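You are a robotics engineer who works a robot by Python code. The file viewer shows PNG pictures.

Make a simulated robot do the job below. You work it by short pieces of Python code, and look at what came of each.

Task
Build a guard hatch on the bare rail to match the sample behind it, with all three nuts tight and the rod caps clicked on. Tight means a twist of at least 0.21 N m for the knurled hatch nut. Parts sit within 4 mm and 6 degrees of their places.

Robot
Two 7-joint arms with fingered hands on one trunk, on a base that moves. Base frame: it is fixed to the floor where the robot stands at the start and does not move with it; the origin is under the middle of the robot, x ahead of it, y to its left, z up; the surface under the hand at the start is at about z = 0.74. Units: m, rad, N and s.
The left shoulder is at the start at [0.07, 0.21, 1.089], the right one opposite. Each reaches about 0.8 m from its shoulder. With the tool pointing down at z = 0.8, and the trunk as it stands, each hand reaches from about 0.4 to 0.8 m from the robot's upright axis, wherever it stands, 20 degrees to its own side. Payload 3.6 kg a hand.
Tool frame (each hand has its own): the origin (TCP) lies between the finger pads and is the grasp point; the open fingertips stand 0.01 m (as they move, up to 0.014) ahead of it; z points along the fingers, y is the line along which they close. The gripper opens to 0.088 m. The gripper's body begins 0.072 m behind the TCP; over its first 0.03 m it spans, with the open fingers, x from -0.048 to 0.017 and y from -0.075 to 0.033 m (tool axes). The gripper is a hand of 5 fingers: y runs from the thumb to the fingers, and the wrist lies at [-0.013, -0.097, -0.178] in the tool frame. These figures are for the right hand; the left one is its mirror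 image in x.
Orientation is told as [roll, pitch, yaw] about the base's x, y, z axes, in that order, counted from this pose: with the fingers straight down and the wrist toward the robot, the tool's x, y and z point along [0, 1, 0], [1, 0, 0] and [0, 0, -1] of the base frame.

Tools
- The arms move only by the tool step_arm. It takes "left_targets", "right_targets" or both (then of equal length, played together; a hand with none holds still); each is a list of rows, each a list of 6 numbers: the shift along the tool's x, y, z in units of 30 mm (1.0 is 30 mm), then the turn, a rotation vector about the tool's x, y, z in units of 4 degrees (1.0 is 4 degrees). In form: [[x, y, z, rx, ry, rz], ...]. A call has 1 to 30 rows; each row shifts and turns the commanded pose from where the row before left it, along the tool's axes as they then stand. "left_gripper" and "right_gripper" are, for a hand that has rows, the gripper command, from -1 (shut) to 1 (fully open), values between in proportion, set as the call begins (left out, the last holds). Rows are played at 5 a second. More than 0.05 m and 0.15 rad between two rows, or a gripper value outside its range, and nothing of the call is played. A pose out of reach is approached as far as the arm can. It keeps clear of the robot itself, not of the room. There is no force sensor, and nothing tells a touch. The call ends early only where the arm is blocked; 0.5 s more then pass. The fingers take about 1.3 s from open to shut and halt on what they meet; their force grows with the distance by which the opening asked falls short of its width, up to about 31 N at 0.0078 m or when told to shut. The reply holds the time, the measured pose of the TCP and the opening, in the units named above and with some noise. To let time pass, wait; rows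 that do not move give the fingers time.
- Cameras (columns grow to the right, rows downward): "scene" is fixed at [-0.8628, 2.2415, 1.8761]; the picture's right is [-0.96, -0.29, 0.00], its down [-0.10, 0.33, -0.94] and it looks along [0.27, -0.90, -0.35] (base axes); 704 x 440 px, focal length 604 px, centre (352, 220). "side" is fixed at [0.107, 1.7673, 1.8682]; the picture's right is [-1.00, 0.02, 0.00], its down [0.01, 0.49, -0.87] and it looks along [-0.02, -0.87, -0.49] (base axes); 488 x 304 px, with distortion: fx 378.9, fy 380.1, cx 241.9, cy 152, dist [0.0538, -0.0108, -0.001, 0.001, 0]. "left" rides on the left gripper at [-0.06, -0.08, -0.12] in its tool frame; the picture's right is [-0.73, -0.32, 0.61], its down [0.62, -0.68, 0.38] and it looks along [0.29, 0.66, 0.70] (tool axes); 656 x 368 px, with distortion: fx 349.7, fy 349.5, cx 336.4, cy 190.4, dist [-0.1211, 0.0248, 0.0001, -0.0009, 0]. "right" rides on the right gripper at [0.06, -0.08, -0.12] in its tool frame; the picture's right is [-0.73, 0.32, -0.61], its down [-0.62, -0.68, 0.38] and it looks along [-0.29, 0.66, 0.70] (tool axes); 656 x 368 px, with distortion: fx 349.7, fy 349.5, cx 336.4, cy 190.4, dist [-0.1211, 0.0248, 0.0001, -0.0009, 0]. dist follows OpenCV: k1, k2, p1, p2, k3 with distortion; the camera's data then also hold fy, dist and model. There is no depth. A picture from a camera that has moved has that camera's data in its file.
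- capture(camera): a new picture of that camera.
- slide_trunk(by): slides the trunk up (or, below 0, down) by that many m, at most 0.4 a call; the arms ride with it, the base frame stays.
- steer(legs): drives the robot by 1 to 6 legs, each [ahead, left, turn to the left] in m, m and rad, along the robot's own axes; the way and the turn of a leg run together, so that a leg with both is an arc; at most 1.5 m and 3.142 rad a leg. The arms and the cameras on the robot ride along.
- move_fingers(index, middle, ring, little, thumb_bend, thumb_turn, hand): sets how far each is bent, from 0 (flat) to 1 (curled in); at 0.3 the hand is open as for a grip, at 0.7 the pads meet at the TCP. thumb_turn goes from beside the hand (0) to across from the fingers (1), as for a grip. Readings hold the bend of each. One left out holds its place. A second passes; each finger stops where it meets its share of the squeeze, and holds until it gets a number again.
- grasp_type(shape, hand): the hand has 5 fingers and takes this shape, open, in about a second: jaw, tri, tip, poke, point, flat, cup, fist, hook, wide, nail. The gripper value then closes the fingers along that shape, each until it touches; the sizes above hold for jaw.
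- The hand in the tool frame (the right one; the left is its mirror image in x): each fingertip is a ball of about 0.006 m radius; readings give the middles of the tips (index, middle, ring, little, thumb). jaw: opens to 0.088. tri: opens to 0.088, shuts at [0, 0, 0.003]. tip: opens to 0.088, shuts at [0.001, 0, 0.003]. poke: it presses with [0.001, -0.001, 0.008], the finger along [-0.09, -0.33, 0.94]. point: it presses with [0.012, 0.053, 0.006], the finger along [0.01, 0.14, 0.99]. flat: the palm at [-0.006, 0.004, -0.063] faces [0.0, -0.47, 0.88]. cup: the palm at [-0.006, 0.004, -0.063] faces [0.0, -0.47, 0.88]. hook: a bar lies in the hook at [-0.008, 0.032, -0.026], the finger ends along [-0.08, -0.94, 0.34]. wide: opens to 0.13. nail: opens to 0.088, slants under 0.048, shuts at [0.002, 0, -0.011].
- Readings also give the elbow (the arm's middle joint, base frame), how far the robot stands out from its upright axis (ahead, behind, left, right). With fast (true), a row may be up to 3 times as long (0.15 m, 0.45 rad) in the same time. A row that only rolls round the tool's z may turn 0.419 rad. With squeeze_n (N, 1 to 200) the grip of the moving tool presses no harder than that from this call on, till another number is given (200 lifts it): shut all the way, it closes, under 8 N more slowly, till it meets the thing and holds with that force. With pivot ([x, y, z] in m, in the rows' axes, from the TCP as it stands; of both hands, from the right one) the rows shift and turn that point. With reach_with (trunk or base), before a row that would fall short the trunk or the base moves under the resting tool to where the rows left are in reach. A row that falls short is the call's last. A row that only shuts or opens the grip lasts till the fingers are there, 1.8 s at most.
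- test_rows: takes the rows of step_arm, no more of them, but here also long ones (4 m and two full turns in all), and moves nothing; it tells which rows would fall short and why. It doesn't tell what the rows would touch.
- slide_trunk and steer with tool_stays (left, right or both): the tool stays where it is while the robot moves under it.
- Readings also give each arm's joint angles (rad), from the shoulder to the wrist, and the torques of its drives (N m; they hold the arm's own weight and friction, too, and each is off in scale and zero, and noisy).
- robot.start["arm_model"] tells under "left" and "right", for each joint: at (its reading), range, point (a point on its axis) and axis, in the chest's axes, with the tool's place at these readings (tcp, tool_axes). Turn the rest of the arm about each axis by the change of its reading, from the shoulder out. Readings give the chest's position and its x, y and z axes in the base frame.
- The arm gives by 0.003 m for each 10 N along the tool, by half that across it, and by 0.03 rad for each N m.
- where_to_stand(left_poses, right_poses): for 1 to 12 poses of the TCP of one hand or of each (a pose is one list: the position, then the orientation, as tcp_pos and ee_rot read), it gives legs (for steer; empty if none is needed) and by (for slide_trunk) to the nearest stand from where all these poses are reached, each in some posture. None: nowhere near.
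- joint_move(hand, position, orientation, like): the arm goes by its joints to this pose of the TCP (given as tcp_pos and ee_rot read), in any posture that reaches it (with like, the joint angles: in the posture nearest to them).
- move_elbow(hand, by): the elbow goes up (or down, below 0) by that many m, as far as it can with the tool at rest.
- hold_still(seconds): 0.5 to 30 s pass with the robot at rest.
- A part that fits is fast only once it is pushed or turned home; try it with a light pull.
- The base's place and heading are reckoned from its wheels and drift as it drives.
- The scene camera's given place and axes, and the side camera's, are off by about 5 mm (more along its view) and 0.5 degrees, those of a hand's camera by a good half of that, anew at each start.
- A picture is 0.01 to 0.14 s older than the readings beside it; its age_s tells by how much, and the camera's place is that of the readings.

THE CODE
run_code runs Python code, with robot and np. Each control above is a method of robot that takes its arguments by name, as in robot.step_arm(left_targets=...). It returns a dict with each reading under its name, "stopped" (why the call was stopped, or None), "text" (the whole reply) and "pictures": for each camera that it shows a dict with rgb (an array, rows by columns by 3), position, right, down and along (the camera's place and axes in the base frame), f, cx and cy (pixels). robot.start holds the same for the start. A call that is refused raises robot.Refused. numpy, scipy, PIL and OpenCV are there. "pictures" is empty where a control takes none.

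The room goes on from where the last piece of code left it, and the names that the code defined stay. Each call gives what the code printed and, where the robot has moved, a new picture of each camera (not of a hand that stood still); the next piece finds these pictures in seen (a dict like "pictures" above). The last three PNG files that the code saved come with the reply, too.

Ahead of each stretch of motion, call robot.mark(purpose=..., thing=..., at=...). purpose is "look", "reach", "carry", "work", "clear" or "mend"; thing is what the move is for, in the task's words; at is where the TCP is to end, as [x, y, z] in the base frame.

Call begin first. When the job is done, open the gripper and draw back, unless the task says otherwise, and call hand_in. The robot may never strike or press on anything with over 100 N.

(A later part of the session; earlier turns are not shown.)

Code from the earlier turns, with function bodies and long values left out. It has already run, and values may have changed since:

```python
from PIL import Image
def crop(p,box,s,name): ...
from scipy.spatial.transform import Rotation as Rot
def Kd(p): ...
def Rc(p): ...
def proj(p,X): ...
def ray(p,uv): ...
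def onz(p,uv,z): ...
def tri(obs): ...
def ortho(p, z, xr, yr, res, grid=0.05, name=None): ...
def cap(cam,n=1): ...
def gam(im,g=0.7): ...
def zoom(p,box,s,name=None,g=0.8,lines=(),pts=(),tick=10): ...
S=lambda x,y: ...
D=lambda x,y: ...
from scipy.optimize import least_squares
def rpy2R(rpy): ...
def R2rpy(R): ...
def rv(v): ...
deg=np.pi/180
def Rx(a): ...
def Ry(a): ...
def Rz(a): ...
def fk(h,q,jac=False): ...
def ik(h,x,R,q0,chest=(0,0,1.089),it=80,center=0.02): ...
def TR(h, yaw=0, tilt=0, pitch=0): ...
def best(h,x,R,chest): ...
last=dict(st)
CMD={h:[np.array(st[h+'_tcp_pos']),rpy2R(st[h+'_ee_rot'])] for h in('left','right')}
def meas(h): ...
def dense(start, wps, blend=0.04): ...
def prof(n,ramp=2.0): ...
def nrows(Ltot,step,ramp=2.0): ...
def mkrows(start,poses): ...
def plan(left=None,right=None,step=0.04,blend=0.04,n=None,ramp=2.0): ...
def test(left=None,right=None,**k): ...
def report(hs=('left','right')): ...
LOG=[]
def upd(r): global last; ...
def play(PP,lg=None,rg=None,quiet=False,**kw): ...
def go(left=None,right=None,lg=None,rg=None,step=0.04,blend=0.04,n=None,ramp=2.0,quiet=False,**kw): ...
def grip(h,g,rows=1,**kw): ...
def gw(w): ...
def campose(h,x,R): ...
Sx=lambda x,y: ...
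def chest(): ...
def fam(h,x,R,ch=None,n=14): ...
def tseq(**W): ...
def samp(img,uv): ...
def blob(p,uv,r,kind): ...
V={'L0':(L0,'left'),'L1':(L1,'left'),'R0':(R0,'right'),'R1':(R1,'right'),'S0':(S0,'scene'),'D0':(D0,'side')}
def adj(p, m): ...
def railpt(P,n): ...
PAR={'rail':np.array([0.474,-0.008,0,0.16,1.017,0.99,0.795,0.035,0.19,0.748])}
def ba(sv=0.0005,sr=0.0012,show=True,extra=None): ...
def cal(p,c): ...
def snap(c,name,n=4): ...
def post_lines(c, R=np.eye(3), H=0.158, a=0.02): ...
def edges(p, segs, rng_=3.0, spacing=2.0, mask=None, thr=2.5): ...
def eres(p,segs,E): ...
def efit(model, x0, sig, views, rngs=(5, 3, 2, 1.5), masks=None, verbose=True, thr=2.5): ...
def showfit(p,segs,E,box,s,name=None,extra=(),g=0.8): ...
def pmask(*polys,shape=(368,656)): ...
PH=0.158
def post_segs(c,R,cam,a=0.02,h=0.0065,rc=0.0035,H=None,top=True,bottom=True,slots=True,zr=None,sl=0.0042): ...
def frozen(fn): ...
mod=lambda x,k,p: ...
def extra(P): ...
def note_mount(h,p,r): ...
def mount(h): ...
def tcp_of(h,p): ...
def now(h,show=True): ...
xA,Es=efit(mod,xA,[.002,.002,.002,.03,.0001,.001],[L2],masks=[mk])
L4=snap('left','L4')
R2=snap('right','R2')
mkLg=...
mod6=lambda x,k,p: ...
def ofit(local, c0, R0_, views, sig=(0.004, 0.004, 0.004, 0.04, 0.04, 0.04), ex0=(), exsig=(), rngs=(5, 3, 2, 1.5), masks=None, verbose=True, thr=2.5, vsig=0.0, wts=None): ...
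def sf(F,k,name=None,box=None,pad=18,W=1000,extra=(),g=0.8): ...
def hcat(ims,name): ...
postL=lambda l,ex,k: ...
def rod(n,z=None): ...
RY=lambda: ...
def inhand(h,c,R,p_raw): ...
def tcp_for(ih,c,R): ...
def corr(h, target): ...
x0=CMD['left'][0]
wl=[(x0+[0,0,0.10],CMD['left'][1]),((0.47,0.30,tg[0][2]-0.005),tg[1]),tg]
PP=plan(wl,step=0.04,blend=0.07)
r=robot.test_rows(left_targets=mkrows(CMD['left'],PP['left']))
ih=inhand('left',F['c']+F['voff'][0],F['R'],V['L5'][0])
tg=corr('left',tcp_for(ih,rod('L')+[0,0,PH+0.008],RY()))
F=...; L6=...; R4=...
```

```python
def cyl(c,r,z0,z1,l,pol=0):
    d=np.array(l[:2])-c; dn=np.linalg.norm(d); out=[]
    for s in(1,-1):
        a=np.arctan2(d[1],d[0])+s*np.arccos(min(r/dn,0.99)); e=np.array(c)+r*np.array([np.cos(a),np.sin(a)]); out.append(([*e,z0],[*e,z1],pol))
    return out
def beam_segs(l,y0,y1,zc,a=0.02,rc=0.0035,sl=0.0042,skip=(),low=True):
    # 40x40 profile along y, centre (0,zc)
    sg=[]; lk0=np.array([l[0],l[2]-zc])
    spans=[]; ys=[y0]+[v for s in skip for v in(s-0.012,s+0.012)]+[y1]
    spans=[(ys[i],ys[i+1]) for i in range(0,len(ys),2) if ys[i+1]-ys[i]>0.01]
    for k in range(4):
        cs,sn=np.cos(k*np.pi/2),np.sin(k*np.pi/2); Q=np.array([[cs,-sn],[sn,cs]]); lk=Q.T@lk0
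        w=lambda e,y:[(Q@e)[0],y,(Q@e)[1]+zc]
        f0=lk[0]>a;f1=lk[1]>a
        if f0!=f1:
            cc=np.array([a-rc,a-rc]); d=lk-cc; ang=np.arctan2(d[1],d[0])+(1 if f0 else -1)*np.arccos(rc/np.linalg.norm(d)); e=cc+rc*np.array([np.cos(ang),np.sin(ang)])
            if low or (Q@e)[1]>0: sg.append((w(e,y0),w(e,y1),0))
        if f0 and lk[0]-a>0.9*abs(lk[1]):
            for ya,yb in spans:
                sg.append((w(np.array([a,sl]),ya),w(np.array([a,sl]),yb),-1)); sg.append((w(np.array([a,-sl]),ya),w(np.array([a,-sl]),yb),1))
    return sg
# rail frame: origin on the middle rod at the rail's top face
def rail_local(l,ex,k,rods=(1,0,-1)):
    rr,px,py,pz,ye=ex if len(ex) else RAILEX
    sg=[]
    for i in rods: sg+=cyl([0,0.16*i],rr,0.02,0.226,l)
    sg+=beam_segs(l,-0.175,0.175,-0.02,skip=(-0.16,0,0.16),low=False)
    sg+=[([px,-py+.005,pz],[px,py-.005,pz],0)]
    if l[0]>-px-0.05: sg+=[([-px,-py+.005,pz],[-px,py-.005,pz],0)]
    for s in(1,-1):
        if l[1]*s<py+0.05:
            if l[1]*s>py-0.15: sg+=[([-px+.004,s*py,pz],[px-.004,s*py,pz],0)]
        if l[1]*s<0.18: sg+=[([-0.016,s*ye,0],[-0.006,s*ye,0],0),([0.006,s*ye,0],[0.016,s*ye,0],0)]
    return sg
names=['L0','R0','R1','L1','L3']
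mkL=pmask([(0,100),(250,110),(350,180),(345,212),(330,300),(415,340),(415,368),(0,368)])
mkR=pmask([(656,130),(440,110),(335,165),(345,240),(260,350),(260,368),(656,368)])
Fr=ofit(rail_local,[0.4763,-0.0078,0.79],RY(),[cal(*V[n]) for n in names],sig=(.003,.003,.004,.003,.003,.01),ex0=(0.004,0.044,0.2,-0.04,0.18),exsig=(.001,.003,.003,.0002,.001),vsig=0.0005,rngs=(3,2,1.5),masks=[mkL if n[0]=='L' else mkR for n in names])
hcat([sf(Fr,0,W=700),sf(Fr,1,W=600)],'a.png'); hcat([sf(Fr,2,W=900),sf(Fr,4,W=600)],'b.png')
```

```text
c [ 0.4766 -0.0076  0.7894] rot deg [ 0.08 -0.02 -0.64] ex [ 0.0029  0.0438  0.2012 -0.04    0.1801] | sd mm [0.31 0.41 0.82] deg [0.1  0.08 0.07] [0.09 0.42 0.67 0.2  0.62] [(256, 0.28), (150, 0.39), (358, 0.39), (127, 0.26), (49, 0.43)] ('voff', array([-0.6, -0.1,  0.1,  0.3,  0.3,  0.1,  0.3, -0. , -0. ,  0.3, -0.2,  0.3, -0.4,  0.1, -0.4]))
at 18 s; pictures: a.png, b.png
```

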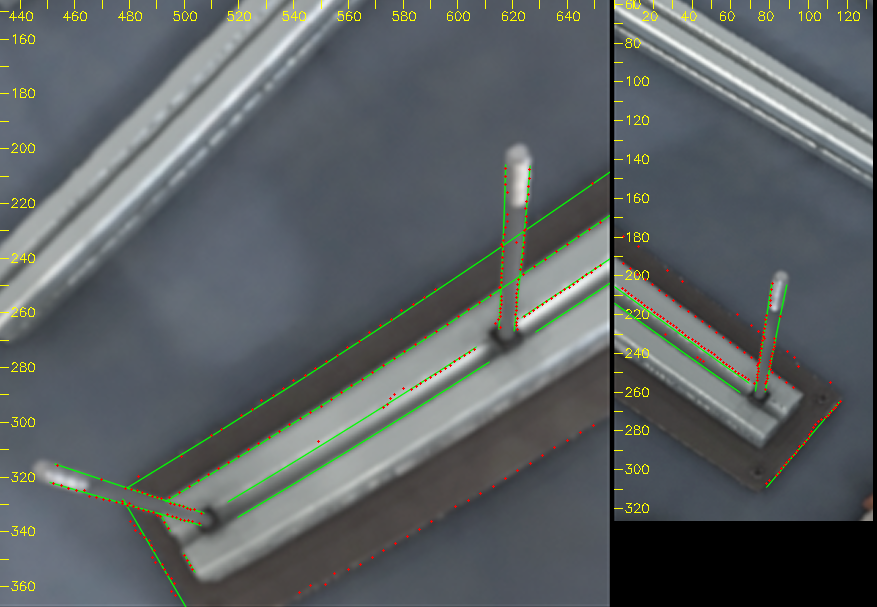

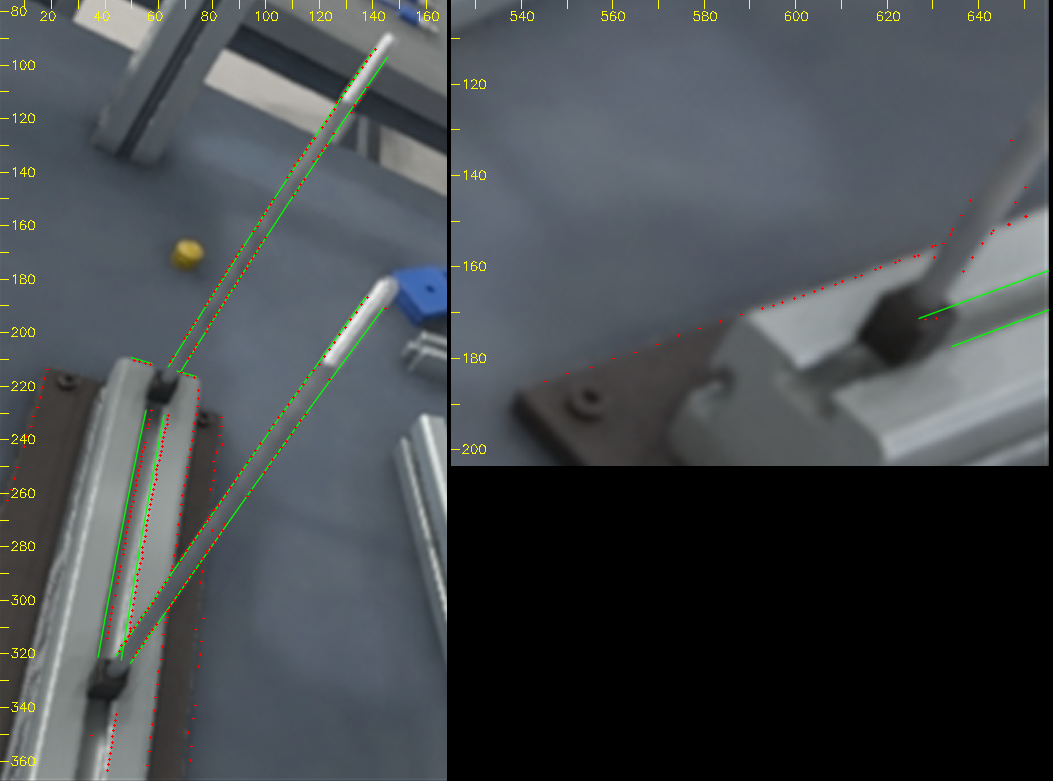

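```python
_bs=beam_segs
def beam_segs(*a,**k): return [(A,B,-pol) for A,B,pol in _bs(*a,**k)]
RAILEX=(0.003,0.044,0.2008,-0.04,0.18)
Fr=ofit(rail_local,[0.4766,-0.0076,0.7894],RY(),[cal(*V[n]) for n in names],sig=(.003,.003,.004,.0005,.0005,.01),vsig=0.0005,rngs=(2,1.5),masks=[mkL if n[0]=='L' else mkR for n in names])
RAIL=dict(c=Fr['c'],R=Rz(Rot.from_matrix(Fr['R']).as_euler('xyz')[2]/deg))
def RW(x,y,z): return RAIL['c']+RAIL['R']@[x,y,z]
def RL(X): return RAIL['R'].T@(np.array(X)-RAIL['c'])
def reg(p,mask,local=rail_local,sig=(.0015,.0015,.001,.001,.001,.002),rngs=(3,2,1.5),verbose=True):
    # shift the camera so that the rail falls on its known place
    F_=ofit(local,RAIL['c'],RAIL['R'],[p],sig=sig,masks=[mask],rngs=rngs,verbose=verbose)
    dR=RAIL['R']@F_['R'].T; q=dict(p); q['position']=RAIL['c']+dR@(p['position']-F_['c'])
    for k in('right','down','along'): q[k]=dR@p[k]
    return q,F_
R4r,F_=reg(R4,mkR|pmask([(120,0),(260,0),(170,110),(120,85)]))
L6r,F_=reg(L6,pmask([(0,0),(430,0),(430,368),(0,368)]))
F=ofit(postL,F['c'],F['R'],[L6r,R4r],rngs=(3,2,1.5),masks=[mkLg,None],vsig=0.0007)
print('top',RL(F['c']),'bottom',RL(F['c']+F['R']@[0,0,-PH]))
def relmove(h,c,R,c2,R2):
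    # command that takes the held thing from pose (c,R) to (c2,R2)
    dR=R2@R.T; return np.array(c2)+dR@(CMD[h][0]-c),dR@CMD[h][1]
t1=relmove('left',F['c'],F['R'],RW(0,0.16,0.2347+PH+0.003),RAIL['R'])
t2=(t1[0]+[0,0,-0.05],t1[1]); t3=(t1[0]+[0,0,-0.2377],t1[1])
print(t1[0],R2rpy(t1[1])/deg); tseq(left=[t1,t2,t3])
```

```text
c [ 0.4763 -0.008   0.7885] rot deg [ 0.01  0.01 -0.7 ] ex [] | sd mm [0.28 0.32 0.6 ] deg [0.03 0.03 0.06] [] [(308, 0.31), (181, 0.24), (367, 0.22), (149, 0.3), (73, 0.25)] ('voff', array([-0.5,  0.1,  0.1,  0. ,  0.2,  0. ,  0.1, -0.4, -0.1,  0.4, -0. ,  0.2, -0. ,  0.1, -0.2]))
c [ 0.4772 -0.0088  0.7887] rot deg [ 0.02  0.03 -0.67] ex [] | sd mm [0.25 0.73 0.86] deg [0.06 0.05 0.07] [] [(375, 0.18)] 
c [ 0.4751 -0.0078  0.7886] rot deg [-0.01  0.01 -0.72] ex [] | sd mm [0.24 0.66 0.93] deg [0.06 0.05 0.09] [] [(228, 0.24)] 
c [0.4785 0.1524 1.1906] rot deg [-0.53 -0.42 -4.22] ex [] | sd mm [0.55 0.67 0.7 ] deg [0.12 0.17 0.33] [] [(154, 0.29), (180, 0.21)] ('voff', array([ 0. ,  0.2,  0.2, -0. , -0.2, -0.2]))
top [0.0003 0.1604 0.4022] bottom [0.0013 0.1589 0.2442]
[0.4848 0.1554 1.1662] [-26.1875  -0.6708  10.4677]
every row is in reach
at 18 s; pictures: scene, side
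```

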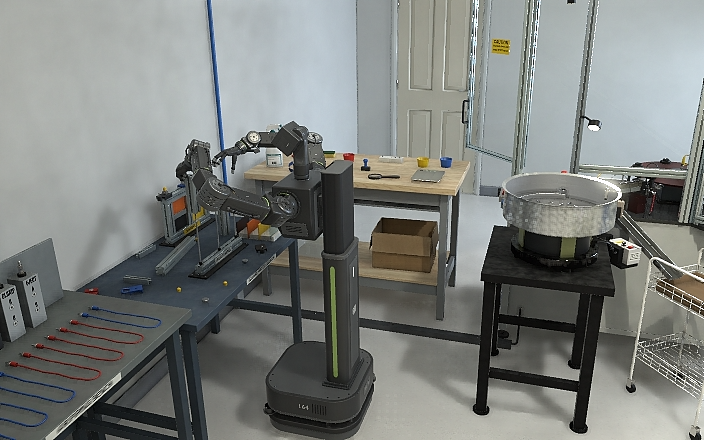

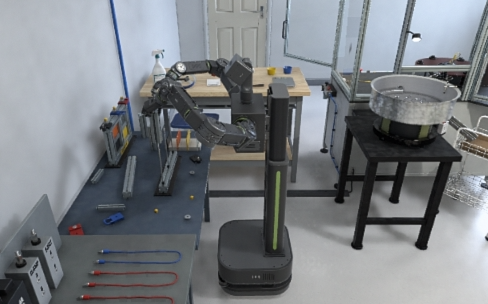

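```python
robot.mark(purpose='carry',thing='left post',at=t3[0].tolist())
go([t1,(t1[0]+[0,0,-0.033],t1[1])],step=0.012,blend=0.004)
def measpost(h,o,guess,mh,mo,tag,regown=None,rngs=(5,3,2,1.5),om=None):
    a=snap(h,tag+h[0]); b=snap(o,tag+o[0])
    b,_=reg(b,mo if om is None else mo|om,verbose=False)
    if regown is not None: a,_=reg(a,regown,verbose=False)
    F=ofit(postL,guess[0],guess[1],[a,b],rngs=rngs,masks=[mh,mo],vsig=0.001)
    print('top',RL(F['c']+F['voff'][1]),'bottom',RL(F['c']+F['voff'][1]+F['R']@[0,0,-PH]),'rot',Rot.from_matrix(RAIL['R'].T@F['R']).as_euler('xyz')/deg)
    hcat([sf(F,0,W=650),sf(F,1,W=750)],'a.png'); return F
now('left')
F=measpost('left','right',(RW(0,0.16,0.2347+PH-0.03),RAIL['R']),mkLg,mkR,'p7',om=pmask([(120,0),(260,0),(150,130),(100,105)]))
```

```text
t 19.8 chest [0.003, 0.0001, 1.0916]
left pos [0.4828 0.1564 1.133 ] rpy [-26.   -0.7  10.3] w 0.0229 | meas-cmd mm [-2.   1.  -0.2] deg [ 0.18  0.02 -0.15] q [2.36, 1.028, -1.813, 2.065, 1.614, -1.173, 1.428] elb [0.2051, 0.4596, 1.2155]
left cam-implied [0.4824 0.1572 1.1333] -cmd mm [-2.4  1.8  0.1] deg [ 0.28  0.07 -0.19]
c [0.4771 0.1514 1.1513] rot deg [-0.45  0.44  0.96] ex [] | sd mm [0.73 0.88 0.81] deg [0.11 0.14 0.33] [] [(155, 0.3), (218, 0.23)] ('voff', array([-1. ,  0.7,  0.1,  0.9, -0.7, -0.1]))
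top [-0.0003  0.1587  0.3628] bottom [-0.0015  0.1574  0.2048] rot [-0.4457  0.4353  1.6527]
at 20 s; pictures: scene, left, side, a.png
```

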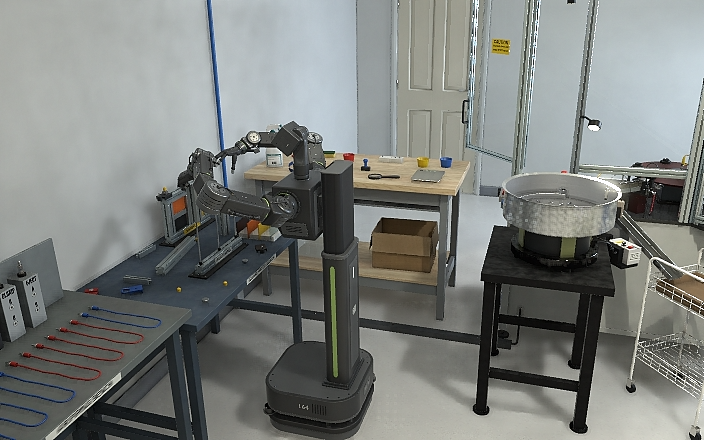

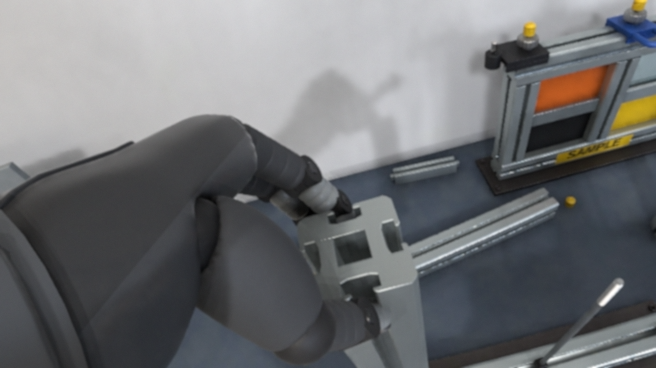

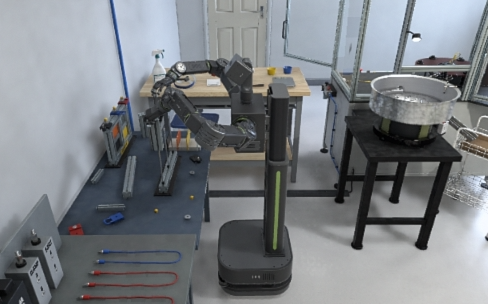

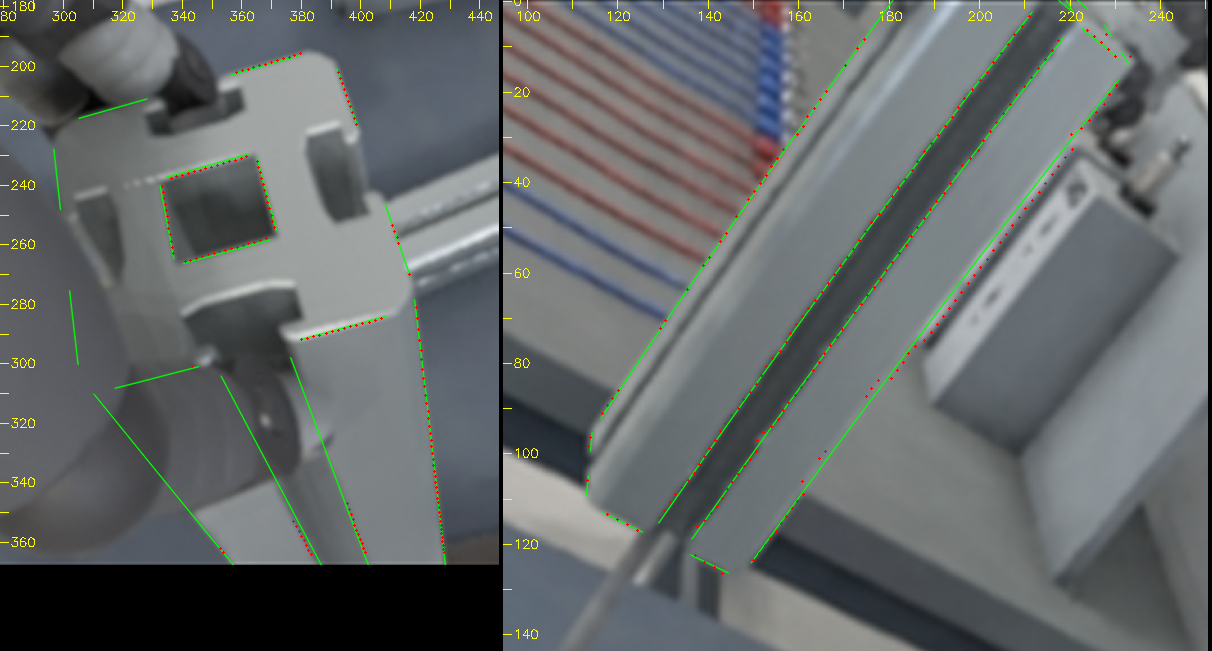

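```python
c=F['c']+F['voff'][1]
t1=relmove('left',c,F['R'],RW(0,0.16,RL(c)[2]-0.03),RAIL['R'])
t2=relmove('left',c,F['R'],RW(0,0.16,0.018+PH),RAIL['R'])
go([t1,t2],step=0.03)
now('left')
rl=lambda l,ex,k:rail_local(l,ex,k,rods=(0,-1))
F=measpost('left','right',(RW(0,0.16,0.018+PH),RAIL['R']),mkLg,mkR,'p8',om=pmask([(100,110),(160,140),(85,235),(35,210)]))
```

```text
t 22.0 chest [0.003, 0.0001, 1.0918]
left pos [0.4814 0.1578 0.9465] rpy [-25.8  -1.2   8.7] w 0.0235 | meas-cmd mm [-4.   1.2 -0. ] deg [-0.02 -0.03 -0.1 ] q [2.007, 1.129, -2.028, 2.302, 0.993, -0.901, 1.714] elb [0.214, 0.4756, 1.1457]
left cam-implied [0.4819 0.1583 0.9451] -cmd mm [-3.5  1.7 -1.4] deg [ 0.04  0.04 -0.09]
c [0.4769 0.1519 0.9666] rot deg [-0.81  0.67 -3.56] ex [] | sd mm [0.78 0.91 0.91] deg [0.14 0.18 0.44] [] [(91, 0.32), (207, 0.18)] ('voff', array([-0.6,  0.2,  0.5,  0.5, -0.2, -0.4]))
top [-0.0008  0.1597  0.1777] bottom [-0.0028  0.1576  0.0197] rot [-0.8131  0.6672 -2.8662]
at 22 s; pictures: scene, left, side, a.png
```

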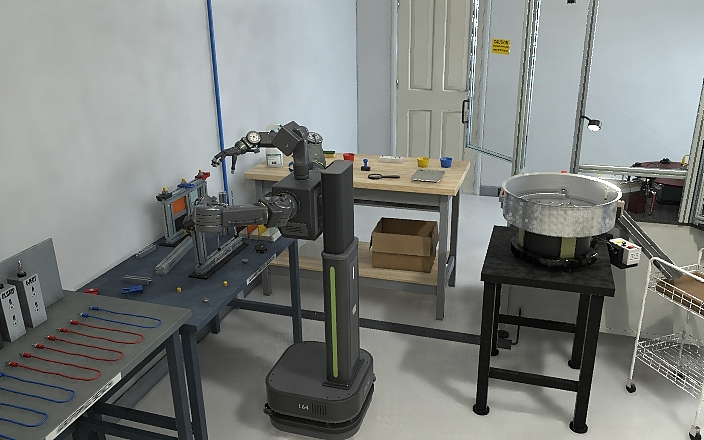

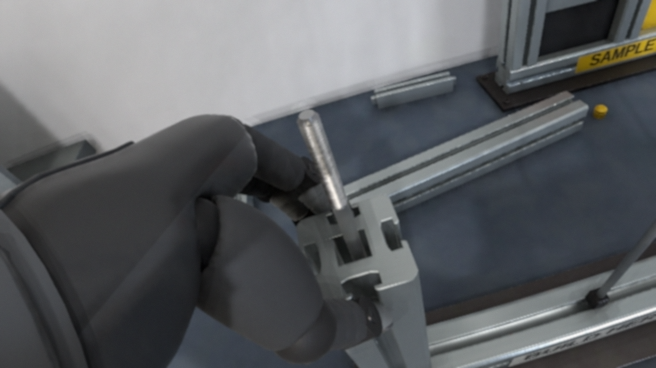

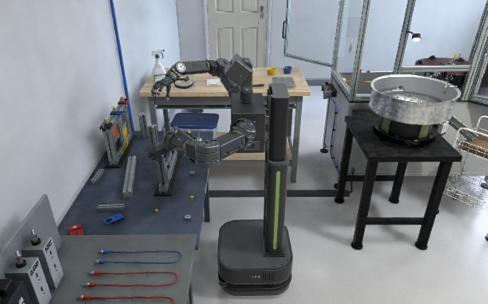

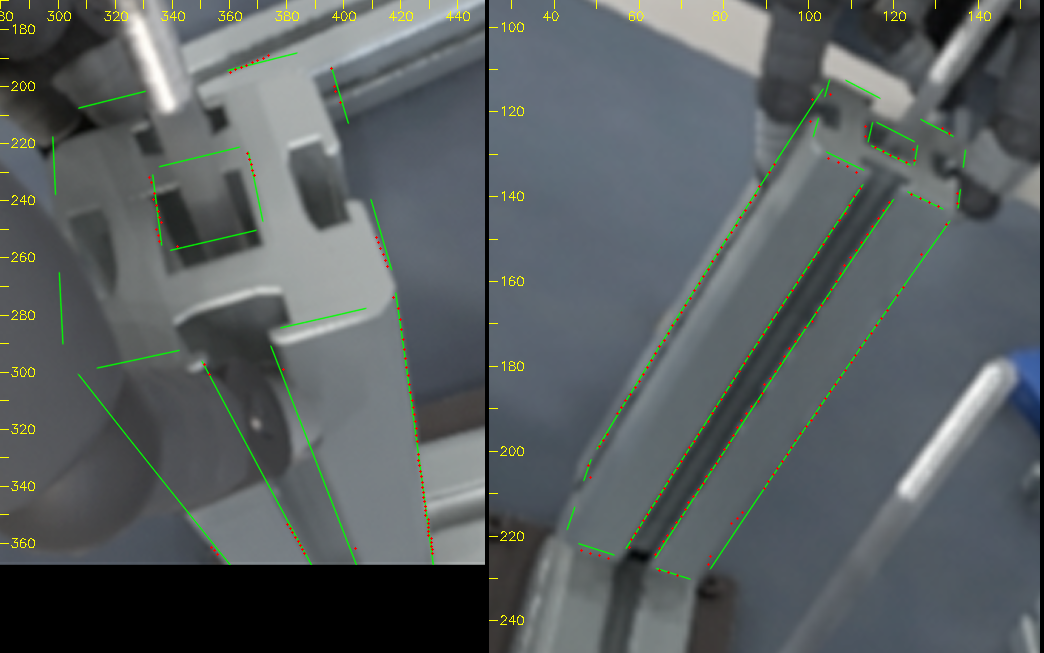

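```python
def refit(F,c,R,masks,local=postL,rngs=(3,2,1.5),vs=0.001,**k):
    F=ofit(local,c,R,F['views'],rngs=rngs,masks=masks,vsig=vs,**k); return F
def pr(F,k=1):
    print('top',RL(F['c']+F['voff'][k]),'bottom',RL(F['c']+F['voff'][k]+F['R']@[0,0,-PH]),'rot',Rot.from_matrix(RAIL['R'].T@F['R']).as_euler('xyz')/deg)
x,R=tcp_of('left',V['p8l'][0]); x7,R7=tcp_of('left',V['p7l'][0])
c7=np.array([0.4761,0.1521,1.1514]); ih=(R7.T@(c7-x7),R7.T@Rz(0.96)@Ry(0.44)@Rx(-0.45))
mrod=pmask([(296,110),(322,108),(368,255),(345,262)])
F=refit(F,x+R@ih[0],R@ih[1],[mkLg|mrod,mkR],rngs=(4,3,2,1.5)); pr(F); pr(F,0)
ro=ofit(lambda l,ex,k:cyl([0,0.16],0.003,0.18,0.23,l),RAIL['c'],RAIL['R'],[F['views'][0]],sig=(.002,.002,.001,1e-4,1e-4,1e-4),rngs=(6,3,2)); print(RL(ro['c']))
hcat([sf(F,0,W=750,box=(280,100,450,368),extra=[([RW(0,.16,0.16),RW(0,.16,0.2347)],(255,255,0))]),sf(F,1,W=750)],'a.png')
```

```text
c [0.4756 0.1533 0.9642] rot deg [-0.79  0.73  1.06] ex [] | sd mm [0.75 0.89 0.9 ] deg [0.12 0.16 0.31] [] [(140, 0.23), (224, 0.21)] ('voff', array([-0.5,  0.1, -0.3,  0.5, -0.1,  0.3]))
top [-0.0022  0.1612  0.1761] bottom [-0.0041  0.159   0.0182] rot [-0.7863  0.7282  1.7563]
top [-0.0031  0.1614  0.1755] bottom [-0.0051  0.1592  0.0176] rot [-0.7863  0.7282  1.7563]
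c [ 0.4805 -0.0086  0.7884] rot deg [ 0.   0.  -0.7] ex [] | sd mm [1.88 0.24 1.  ] deg [0.01 0.01 0.01] [] [(105, 1.2)] 
[ 0.0042 -0.0005 -0.0001]
at 22 s; pictures: a.png
```

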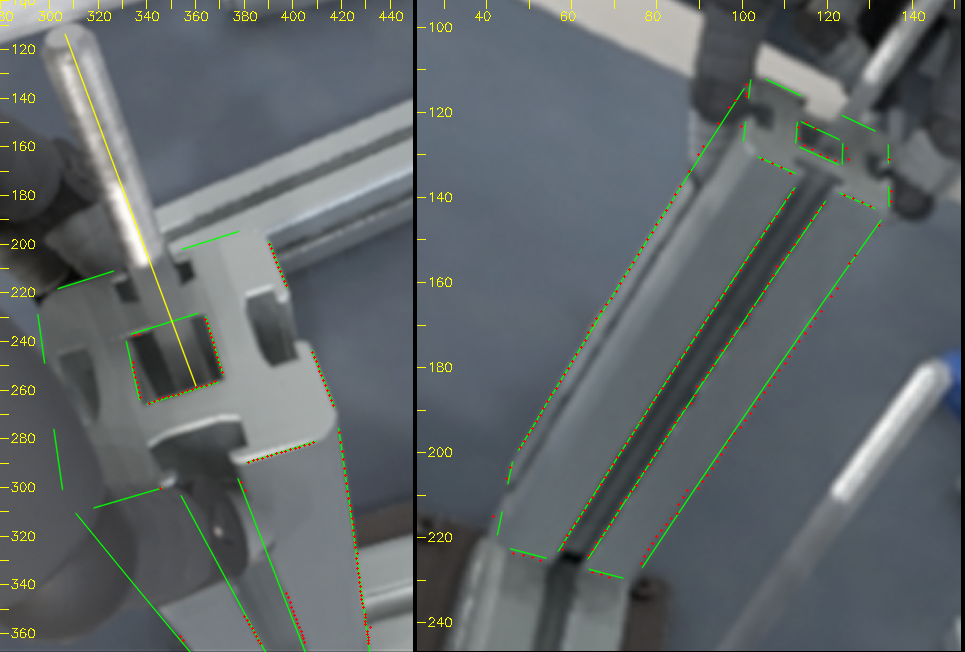

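```python
c=F['c']+F['voff'][1]; Rp=F['R']
t1=relmove('left',c,Rp,RW(0,0.1603,0.016+PH),RAIL['R'])
t2=relmove('left',c,Rp,RW(0,0.1603,-0.001+PH),RAIL['R'])
ih=inhand('left',F['c']+F['voff'][0],F['R'],V['p8l'][0])
play({'left':[t1,t1]+[(t1[0]+(t2[0]-t1[0])*u,t1[1]) for u in(0.25,0.5,0.75,1)]})
x,R=now('left')
mrod=pmask([(270,40),(312,40),(368,255),(345,262)])
F=measpost('left','right',(x+R@ih[0],R@ih[1]),mkLg|mrod,mkR,'p9',om=pmask([(100,110),(160,140),(85,245),(35,220)]),rngs=(4,3,2,1.5))
print(inhand('left',F['c']+F['voff'][0],F['R'],V['p9l'][0])[0],ih[0],last['left_joint torques'],LOG[-2]['left_joint torques'])
zoom(F['views'][1],(10,180,120,270),9,'b.png')
```

```text
t 23.8 chest [0.0014, -0.0021, 1.0891]
left pos [0.4863 0.1584 0.9305] rpy [-24.8  -1.9   6.8] w 0.0235 | meas-cmd mm [-1.6  2.8  2.9] deg [ 0.32  0.09 -0.26] q [1.995, 1.114, -2.075, 2.278, 0.942, -0.846, 1.7] elb [0.2192, 0.4739, 1.1422]
left cam-implied [0.4869 0.158  0.9317] -cmd mm [-1.   2.4  4.1] deg [ 0.23  0.   -0.13]
c [0.4802 0.1531 0.9505] rot deg [-0.45  0.99 -0.32] ex [] | sd mm [0.75 0.89 0.91] deg [0.14 0.16 0.32] [] [(132, 0.23), (210, 0.18)] ('voff', array([-0.3,  0. ,  0.1,  0.3, -0. , -0.1]))
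top [0.0023 0.1612 0.162 ] bottom [-0.0004  0.1599  0.004 ] rot [-0.4539  0.9891  0.3757]
[-0.0117 -0.0068 -0.0157] [-0.0117 -0.007  -0.0155] [11.41, -1.77, 4.81, -0.8, -0.38, -0.07, -0.08] [13.51, -3.03, 6.75, -0.39, -0.4, 0.33, 0.13]
at 24 s; pictures: scene, left, side, a.png, b.png
```

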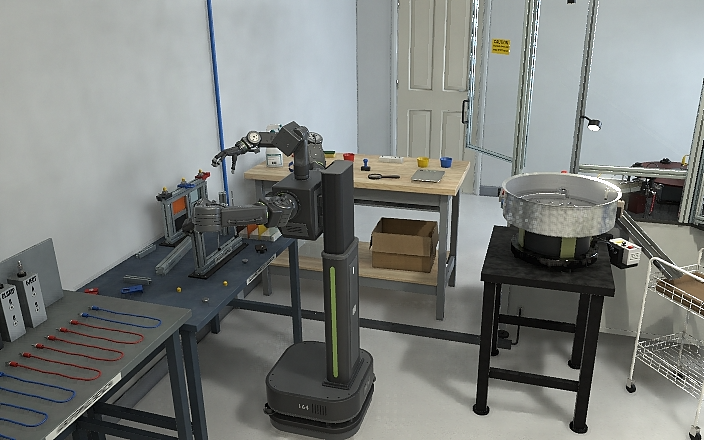

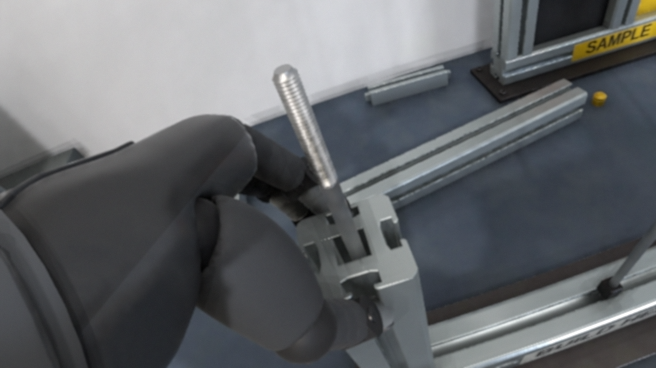

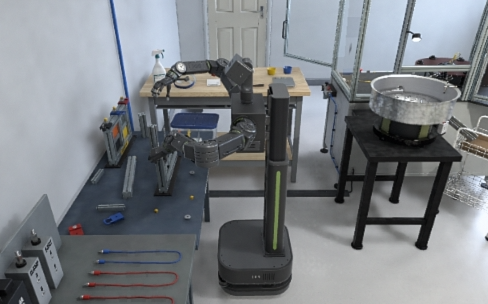

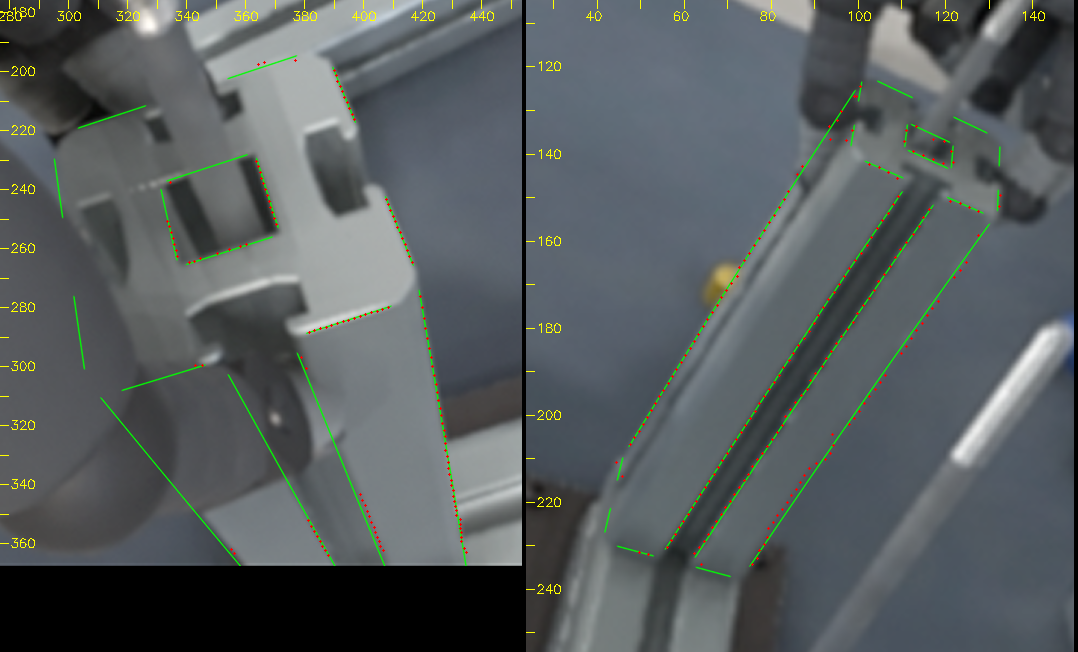

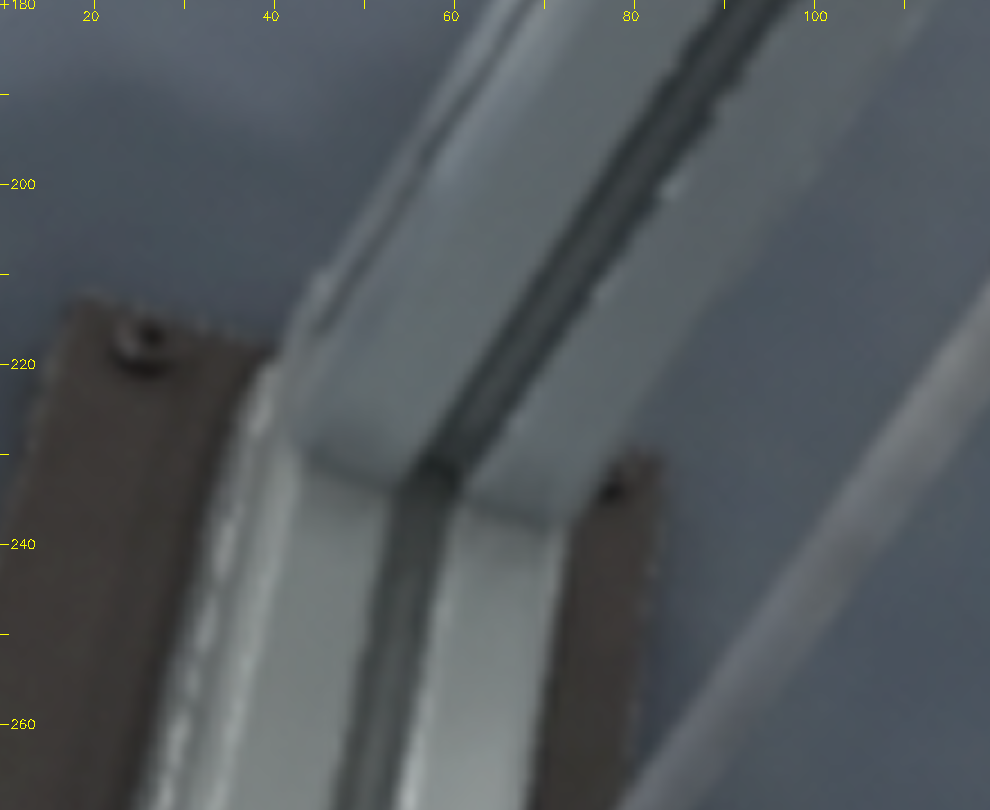

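```python
PH=0.160
robot.mark(purpose='work',thing='left post',at=(CMD['left'][0]+[-0.002,-0.001,-0.004]).tolist())
c=F['c']+F['voff'][1]; Rp=F['R']
t1=relmove('left',c,Rp,RW(0,0.16,RL(c)[2]-0.004),RAIL['R'])
go([t1],n=3)
x,R=now('left')
F=measpost('left','right',(x+R@ih[0],R@ih[1]),mkLg|mrod,mkR,'p10',om=pmask([(100,110),(160,140),(85,245),(35,220)]),rngs=(4,3,2,1.5))
print(inhand('left',F['c']+F['voff'][0],F['R'],V['p10l'][0])[0],ih[0],last['left_joint torques'])
hcat([zoom(cal(*V['p9r']),(25,200,95,260),9),zoom(cal(*V['p10r']),(25,200,95,260),9)],'b.png')
```

```text
t 24.7 chest [0.0016, -0.0002, 1.0905]
left pos [0.4855 0.1569 0.9293] rpy [-24.8  -3.    6.6] w 0.0236 | meas-cmd mm [-0.5  2.3  5.6] deg [ 0.06  0.01 -0.04] q [1.984, 1.117, -2.073, 2.29, 0.904, -0.852, 1.721] elb [0.2192, 0.4741, 1.1388]
left cam-implied [0.4844 0.1557 0.9299] -cmd mm [-1.6  1.1  6.1] deg [-0.04  0.09  0.03]
c [0.4776 0.1507 0.9496] rot deg [-0.04  0.2  -0.56] ex [] | sd mm [0.75 0.86 0.92] deg [0.13 0.16 0.31] [] [(130, 0.18), (225, 0.22)] ('voff', array([-0.6, -0.2, -0.6,  0.6,  0.2,  0.6]))
top [-0.      0.1589  0.1618] bottom [-0.0006  0.1588  0.0018] rot [-0.0388  0.1954  0.1371]
[-0.0121 -0.0069 -0.0159] [-0.0117 -0.007  -0.0155] [6.69, -2.09, 2.12, -0.25, -0.01, -0.56, -0.21]
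at 25 s; pictures: scene, side, a.png, b.png
```

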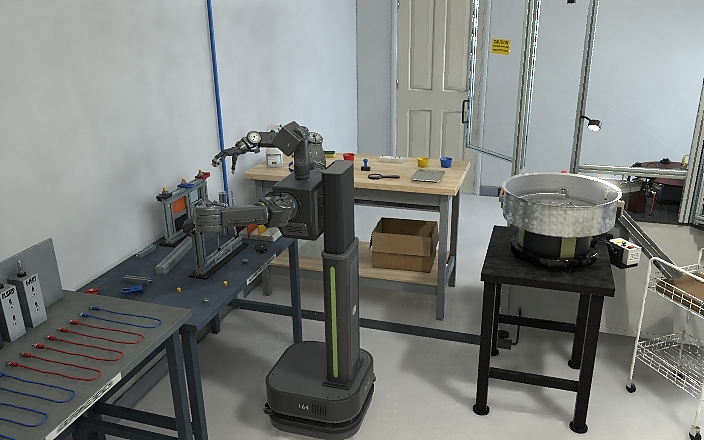

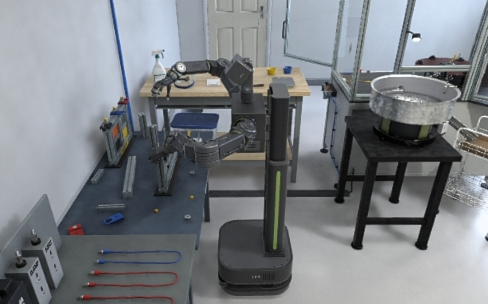

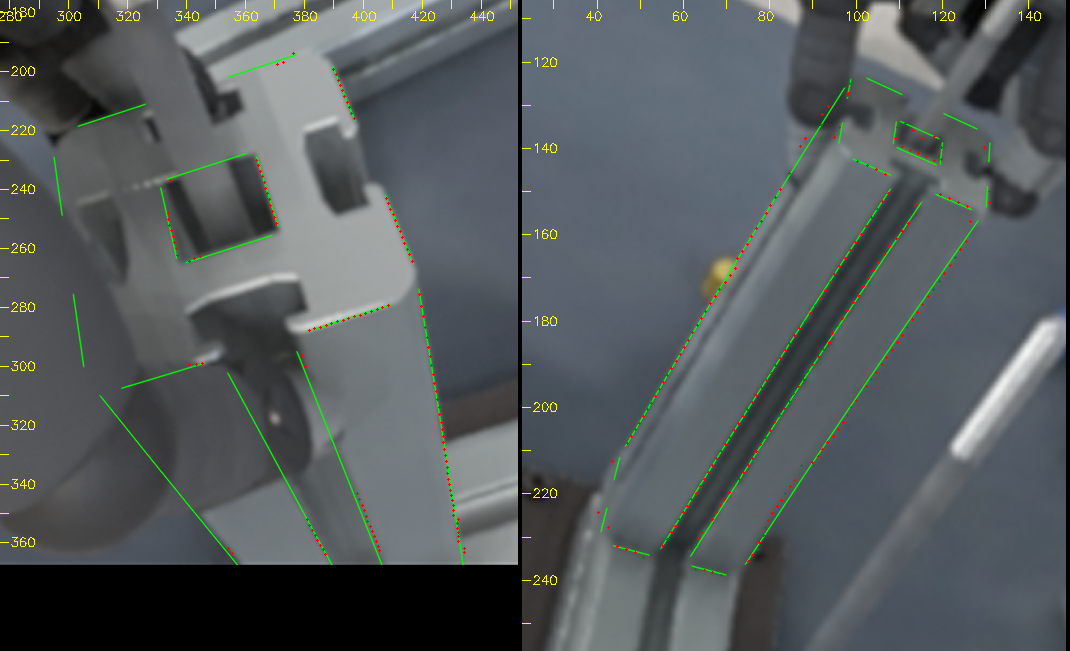

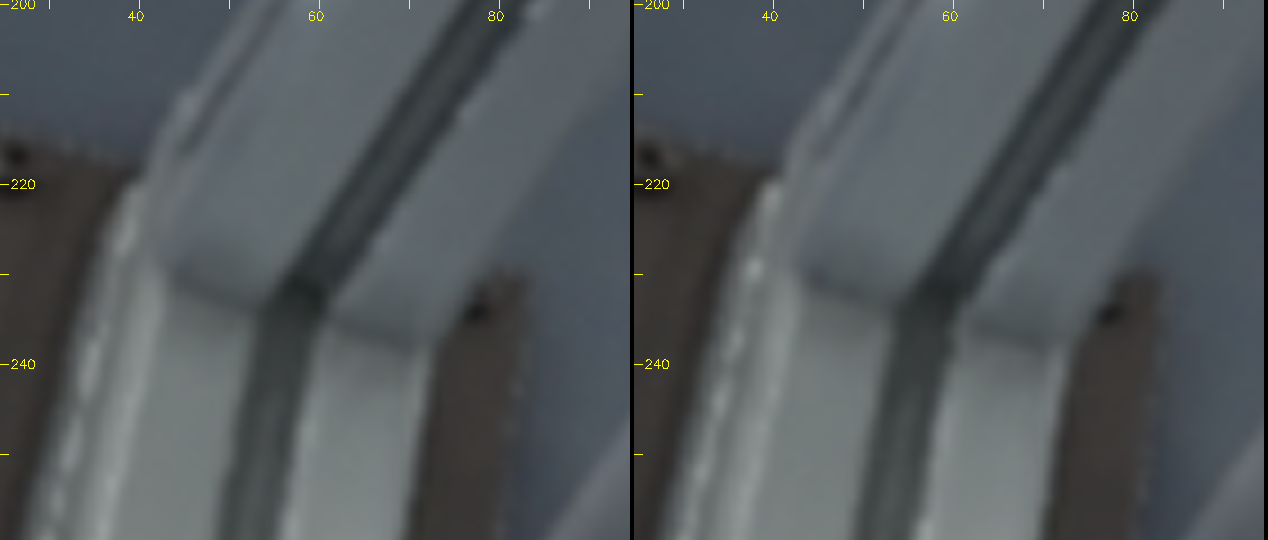

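```python
R0c=cal(*V['R0']); L5c=cal(*V['L5'])
def yawscan(local,c,views,yaws,masks=None,**k):
    out=[]
    for y in yaws:
        F_=ofit(local,c,Rz(y),views,sig=(.003,.003,.001,1e-4,1e-4,.2),rngs=(3,2),masks=masks,verbose=False,**k)
        sc=sum((E[:,6]*(abs(eres(p,sg,E))<0.7)).sum() for p,sg,E in zip(views,F_['segs'],F_['Es'])); out.append((sc,F_))
    return max(out,key=lambda o:o[0])[1]
FB=yawscan(postL,[0.6067,-0.303,0.901],[R0c,L5c],(-30,-20,-10),vsig=0.001); FC=yawscan(postL,[0.7032,-0.4783,0.901],[R0c,L5c],(-60,-50,-40,-30),vsig=0.001)
for F_ in(FB,FC): print(F_['c'],Rot.from_matrix(F_['R']).as_euler('xyz')/deg)
hcat([sf(FB,0,W=500),sf(FC,0,W=500),sf(FB,1,W=400)],'a.png')
zoom(L5c,(400,20,656,200),5,'b.png')
```

```text
[ 0.6082 -0.3032  0.9007] [  0.0001  -0.0001 -20.3956]
[ 0.7043 -0.4787  0.9005] [  0.      -0.     -59.3218]
at 25 s; pictures: a.png, b.png
```

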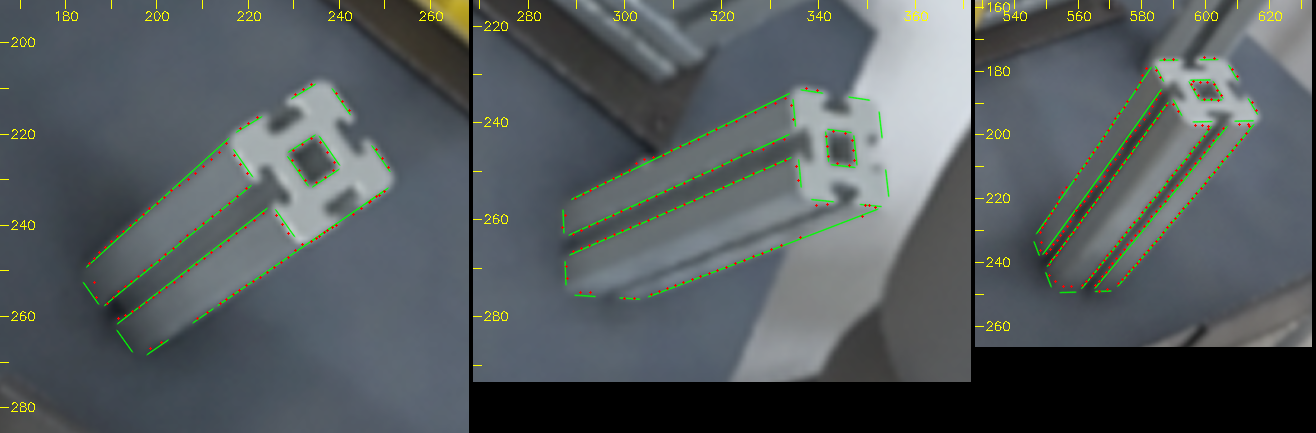

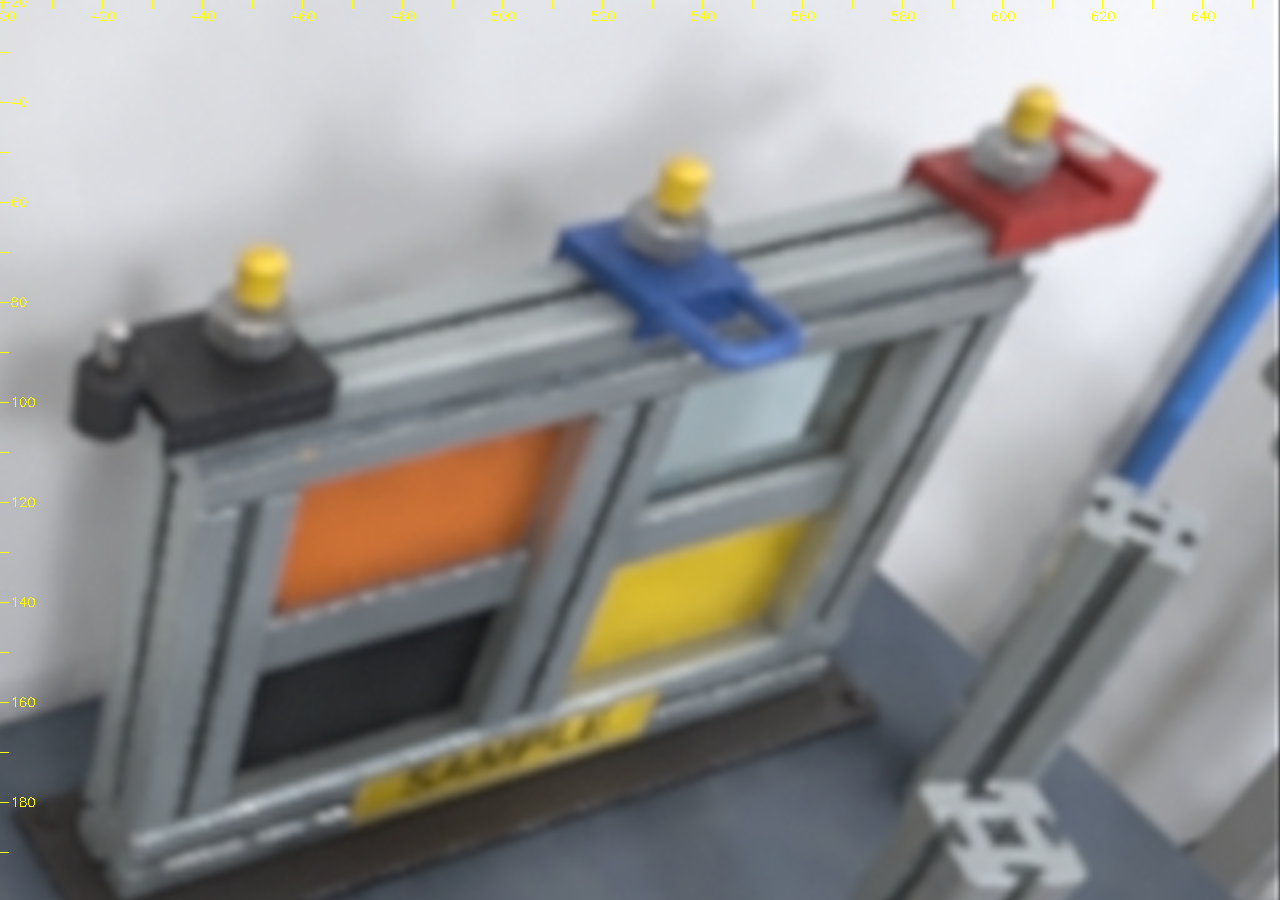

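```python
robot.mark(purpose='clear',thing='left post',at=[0.5,0.23,1.13])
x,R=CMD['left']
play({'left':[(x+[0,0,0.004],R),(x+[0,0,0.006],R)]+[(x+[0,0,0.006],R)]*3},lg=gw(0.072))
print(last['left_fingertips'])
x,R=CMD['left']
TB=TR('right',-20.4,35)
gB=np.r_[FB['c'][:2],0.9007-0.018]-TB@[0,-0.004,0.004]
preB=gB-TB[:,2]*0.065
wl=[(x+[0,0.06,0.065],R),((0.50,0.25,1.10),TR('left',-30,10,15)),((0.50,0.23,1.13),TR('left',-60,0,30))]
wr=[((0.55,-0.30,1.07),TR('right',15,20,10)),(preB,TB)]
r=upd(robot.grasp_type(shape='tip',hand='right')); print(r['right_fingertips'],r['right_bend'],r['right_width'])
PP=plan(wl,wr,blend=0.06); r=robot.test_rows(**{h+'_targets':mkrows(CMD[h],PP[h]) for h in PP}); print(len(PP['left']),r['text'][:400])
c=campose('left',np.array(wl[-1][0]),wl[-1][1]); print(proj(c,[RW(0,0,0.235),RW(0,0,0),RW(0,-.16,0.235),RW(0,-.16,0),RW(0,0.16,0.16)]))
```

```text
t 26.2 chest [0.0028, 0.0006, 1.0907]
left pos [0.4856 0.1569 0.9293] rpy [-24.8  -3.    6.7] w 0.0711 | meas-cmd mm [-0.4  2.3 -0.4] deg [0.06 0.01 0.07] q [1.986, 1.117, -2.07, 2.297, 0.904, -0.859, 1.723] elb [0.2192, 0.4741, 1.1388]
[[-0.0072, 0.0426, 0.0035], [0.0071, 0.0419, 0.003], [0.021, -0.0056, -0.0471], [0.031, -0.0061, -0.0534], [0.0, -0.0437, 0.0022]]
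[[0.0003, 0.048, 0.0022], [-0.0075, -0.0028, -0.0365], [-0.021, -0.0052, -0.0429], [-0.0301, -0.0081, -0.0473], [0.0005, -0.0502, 0.0012]] [0.31, 0.9, 0.92, 0.93, 0.33, 0.97] 0.0857
15 every row is in reach
left fingertips at the last pose, as now bent (base frame): [[0.512, 0.195, 1.149], [0.524, 0.202, 1.149], [0.503, 0.266, 1.169], [0.509, 0.274, 1.172], [0.481, 0.263, 1.108]]
right fingertips at the last pose, as now bent (base frame): [[0.643, -0.356, 0.94], [0.585, -0.365, 0.966], [0.578, -0.378, 0.964], [0.572, -0.386, 0.963], [0.551, -0.322, 0.94]]
[[527.1649 123.3289]
 [622.0845 267.823 ]
 [527.4562  57.6393]
 [606.6492 182.0967]
 [570.6677 315.6796]]
at 27 s; pictures: scene, left, side
```

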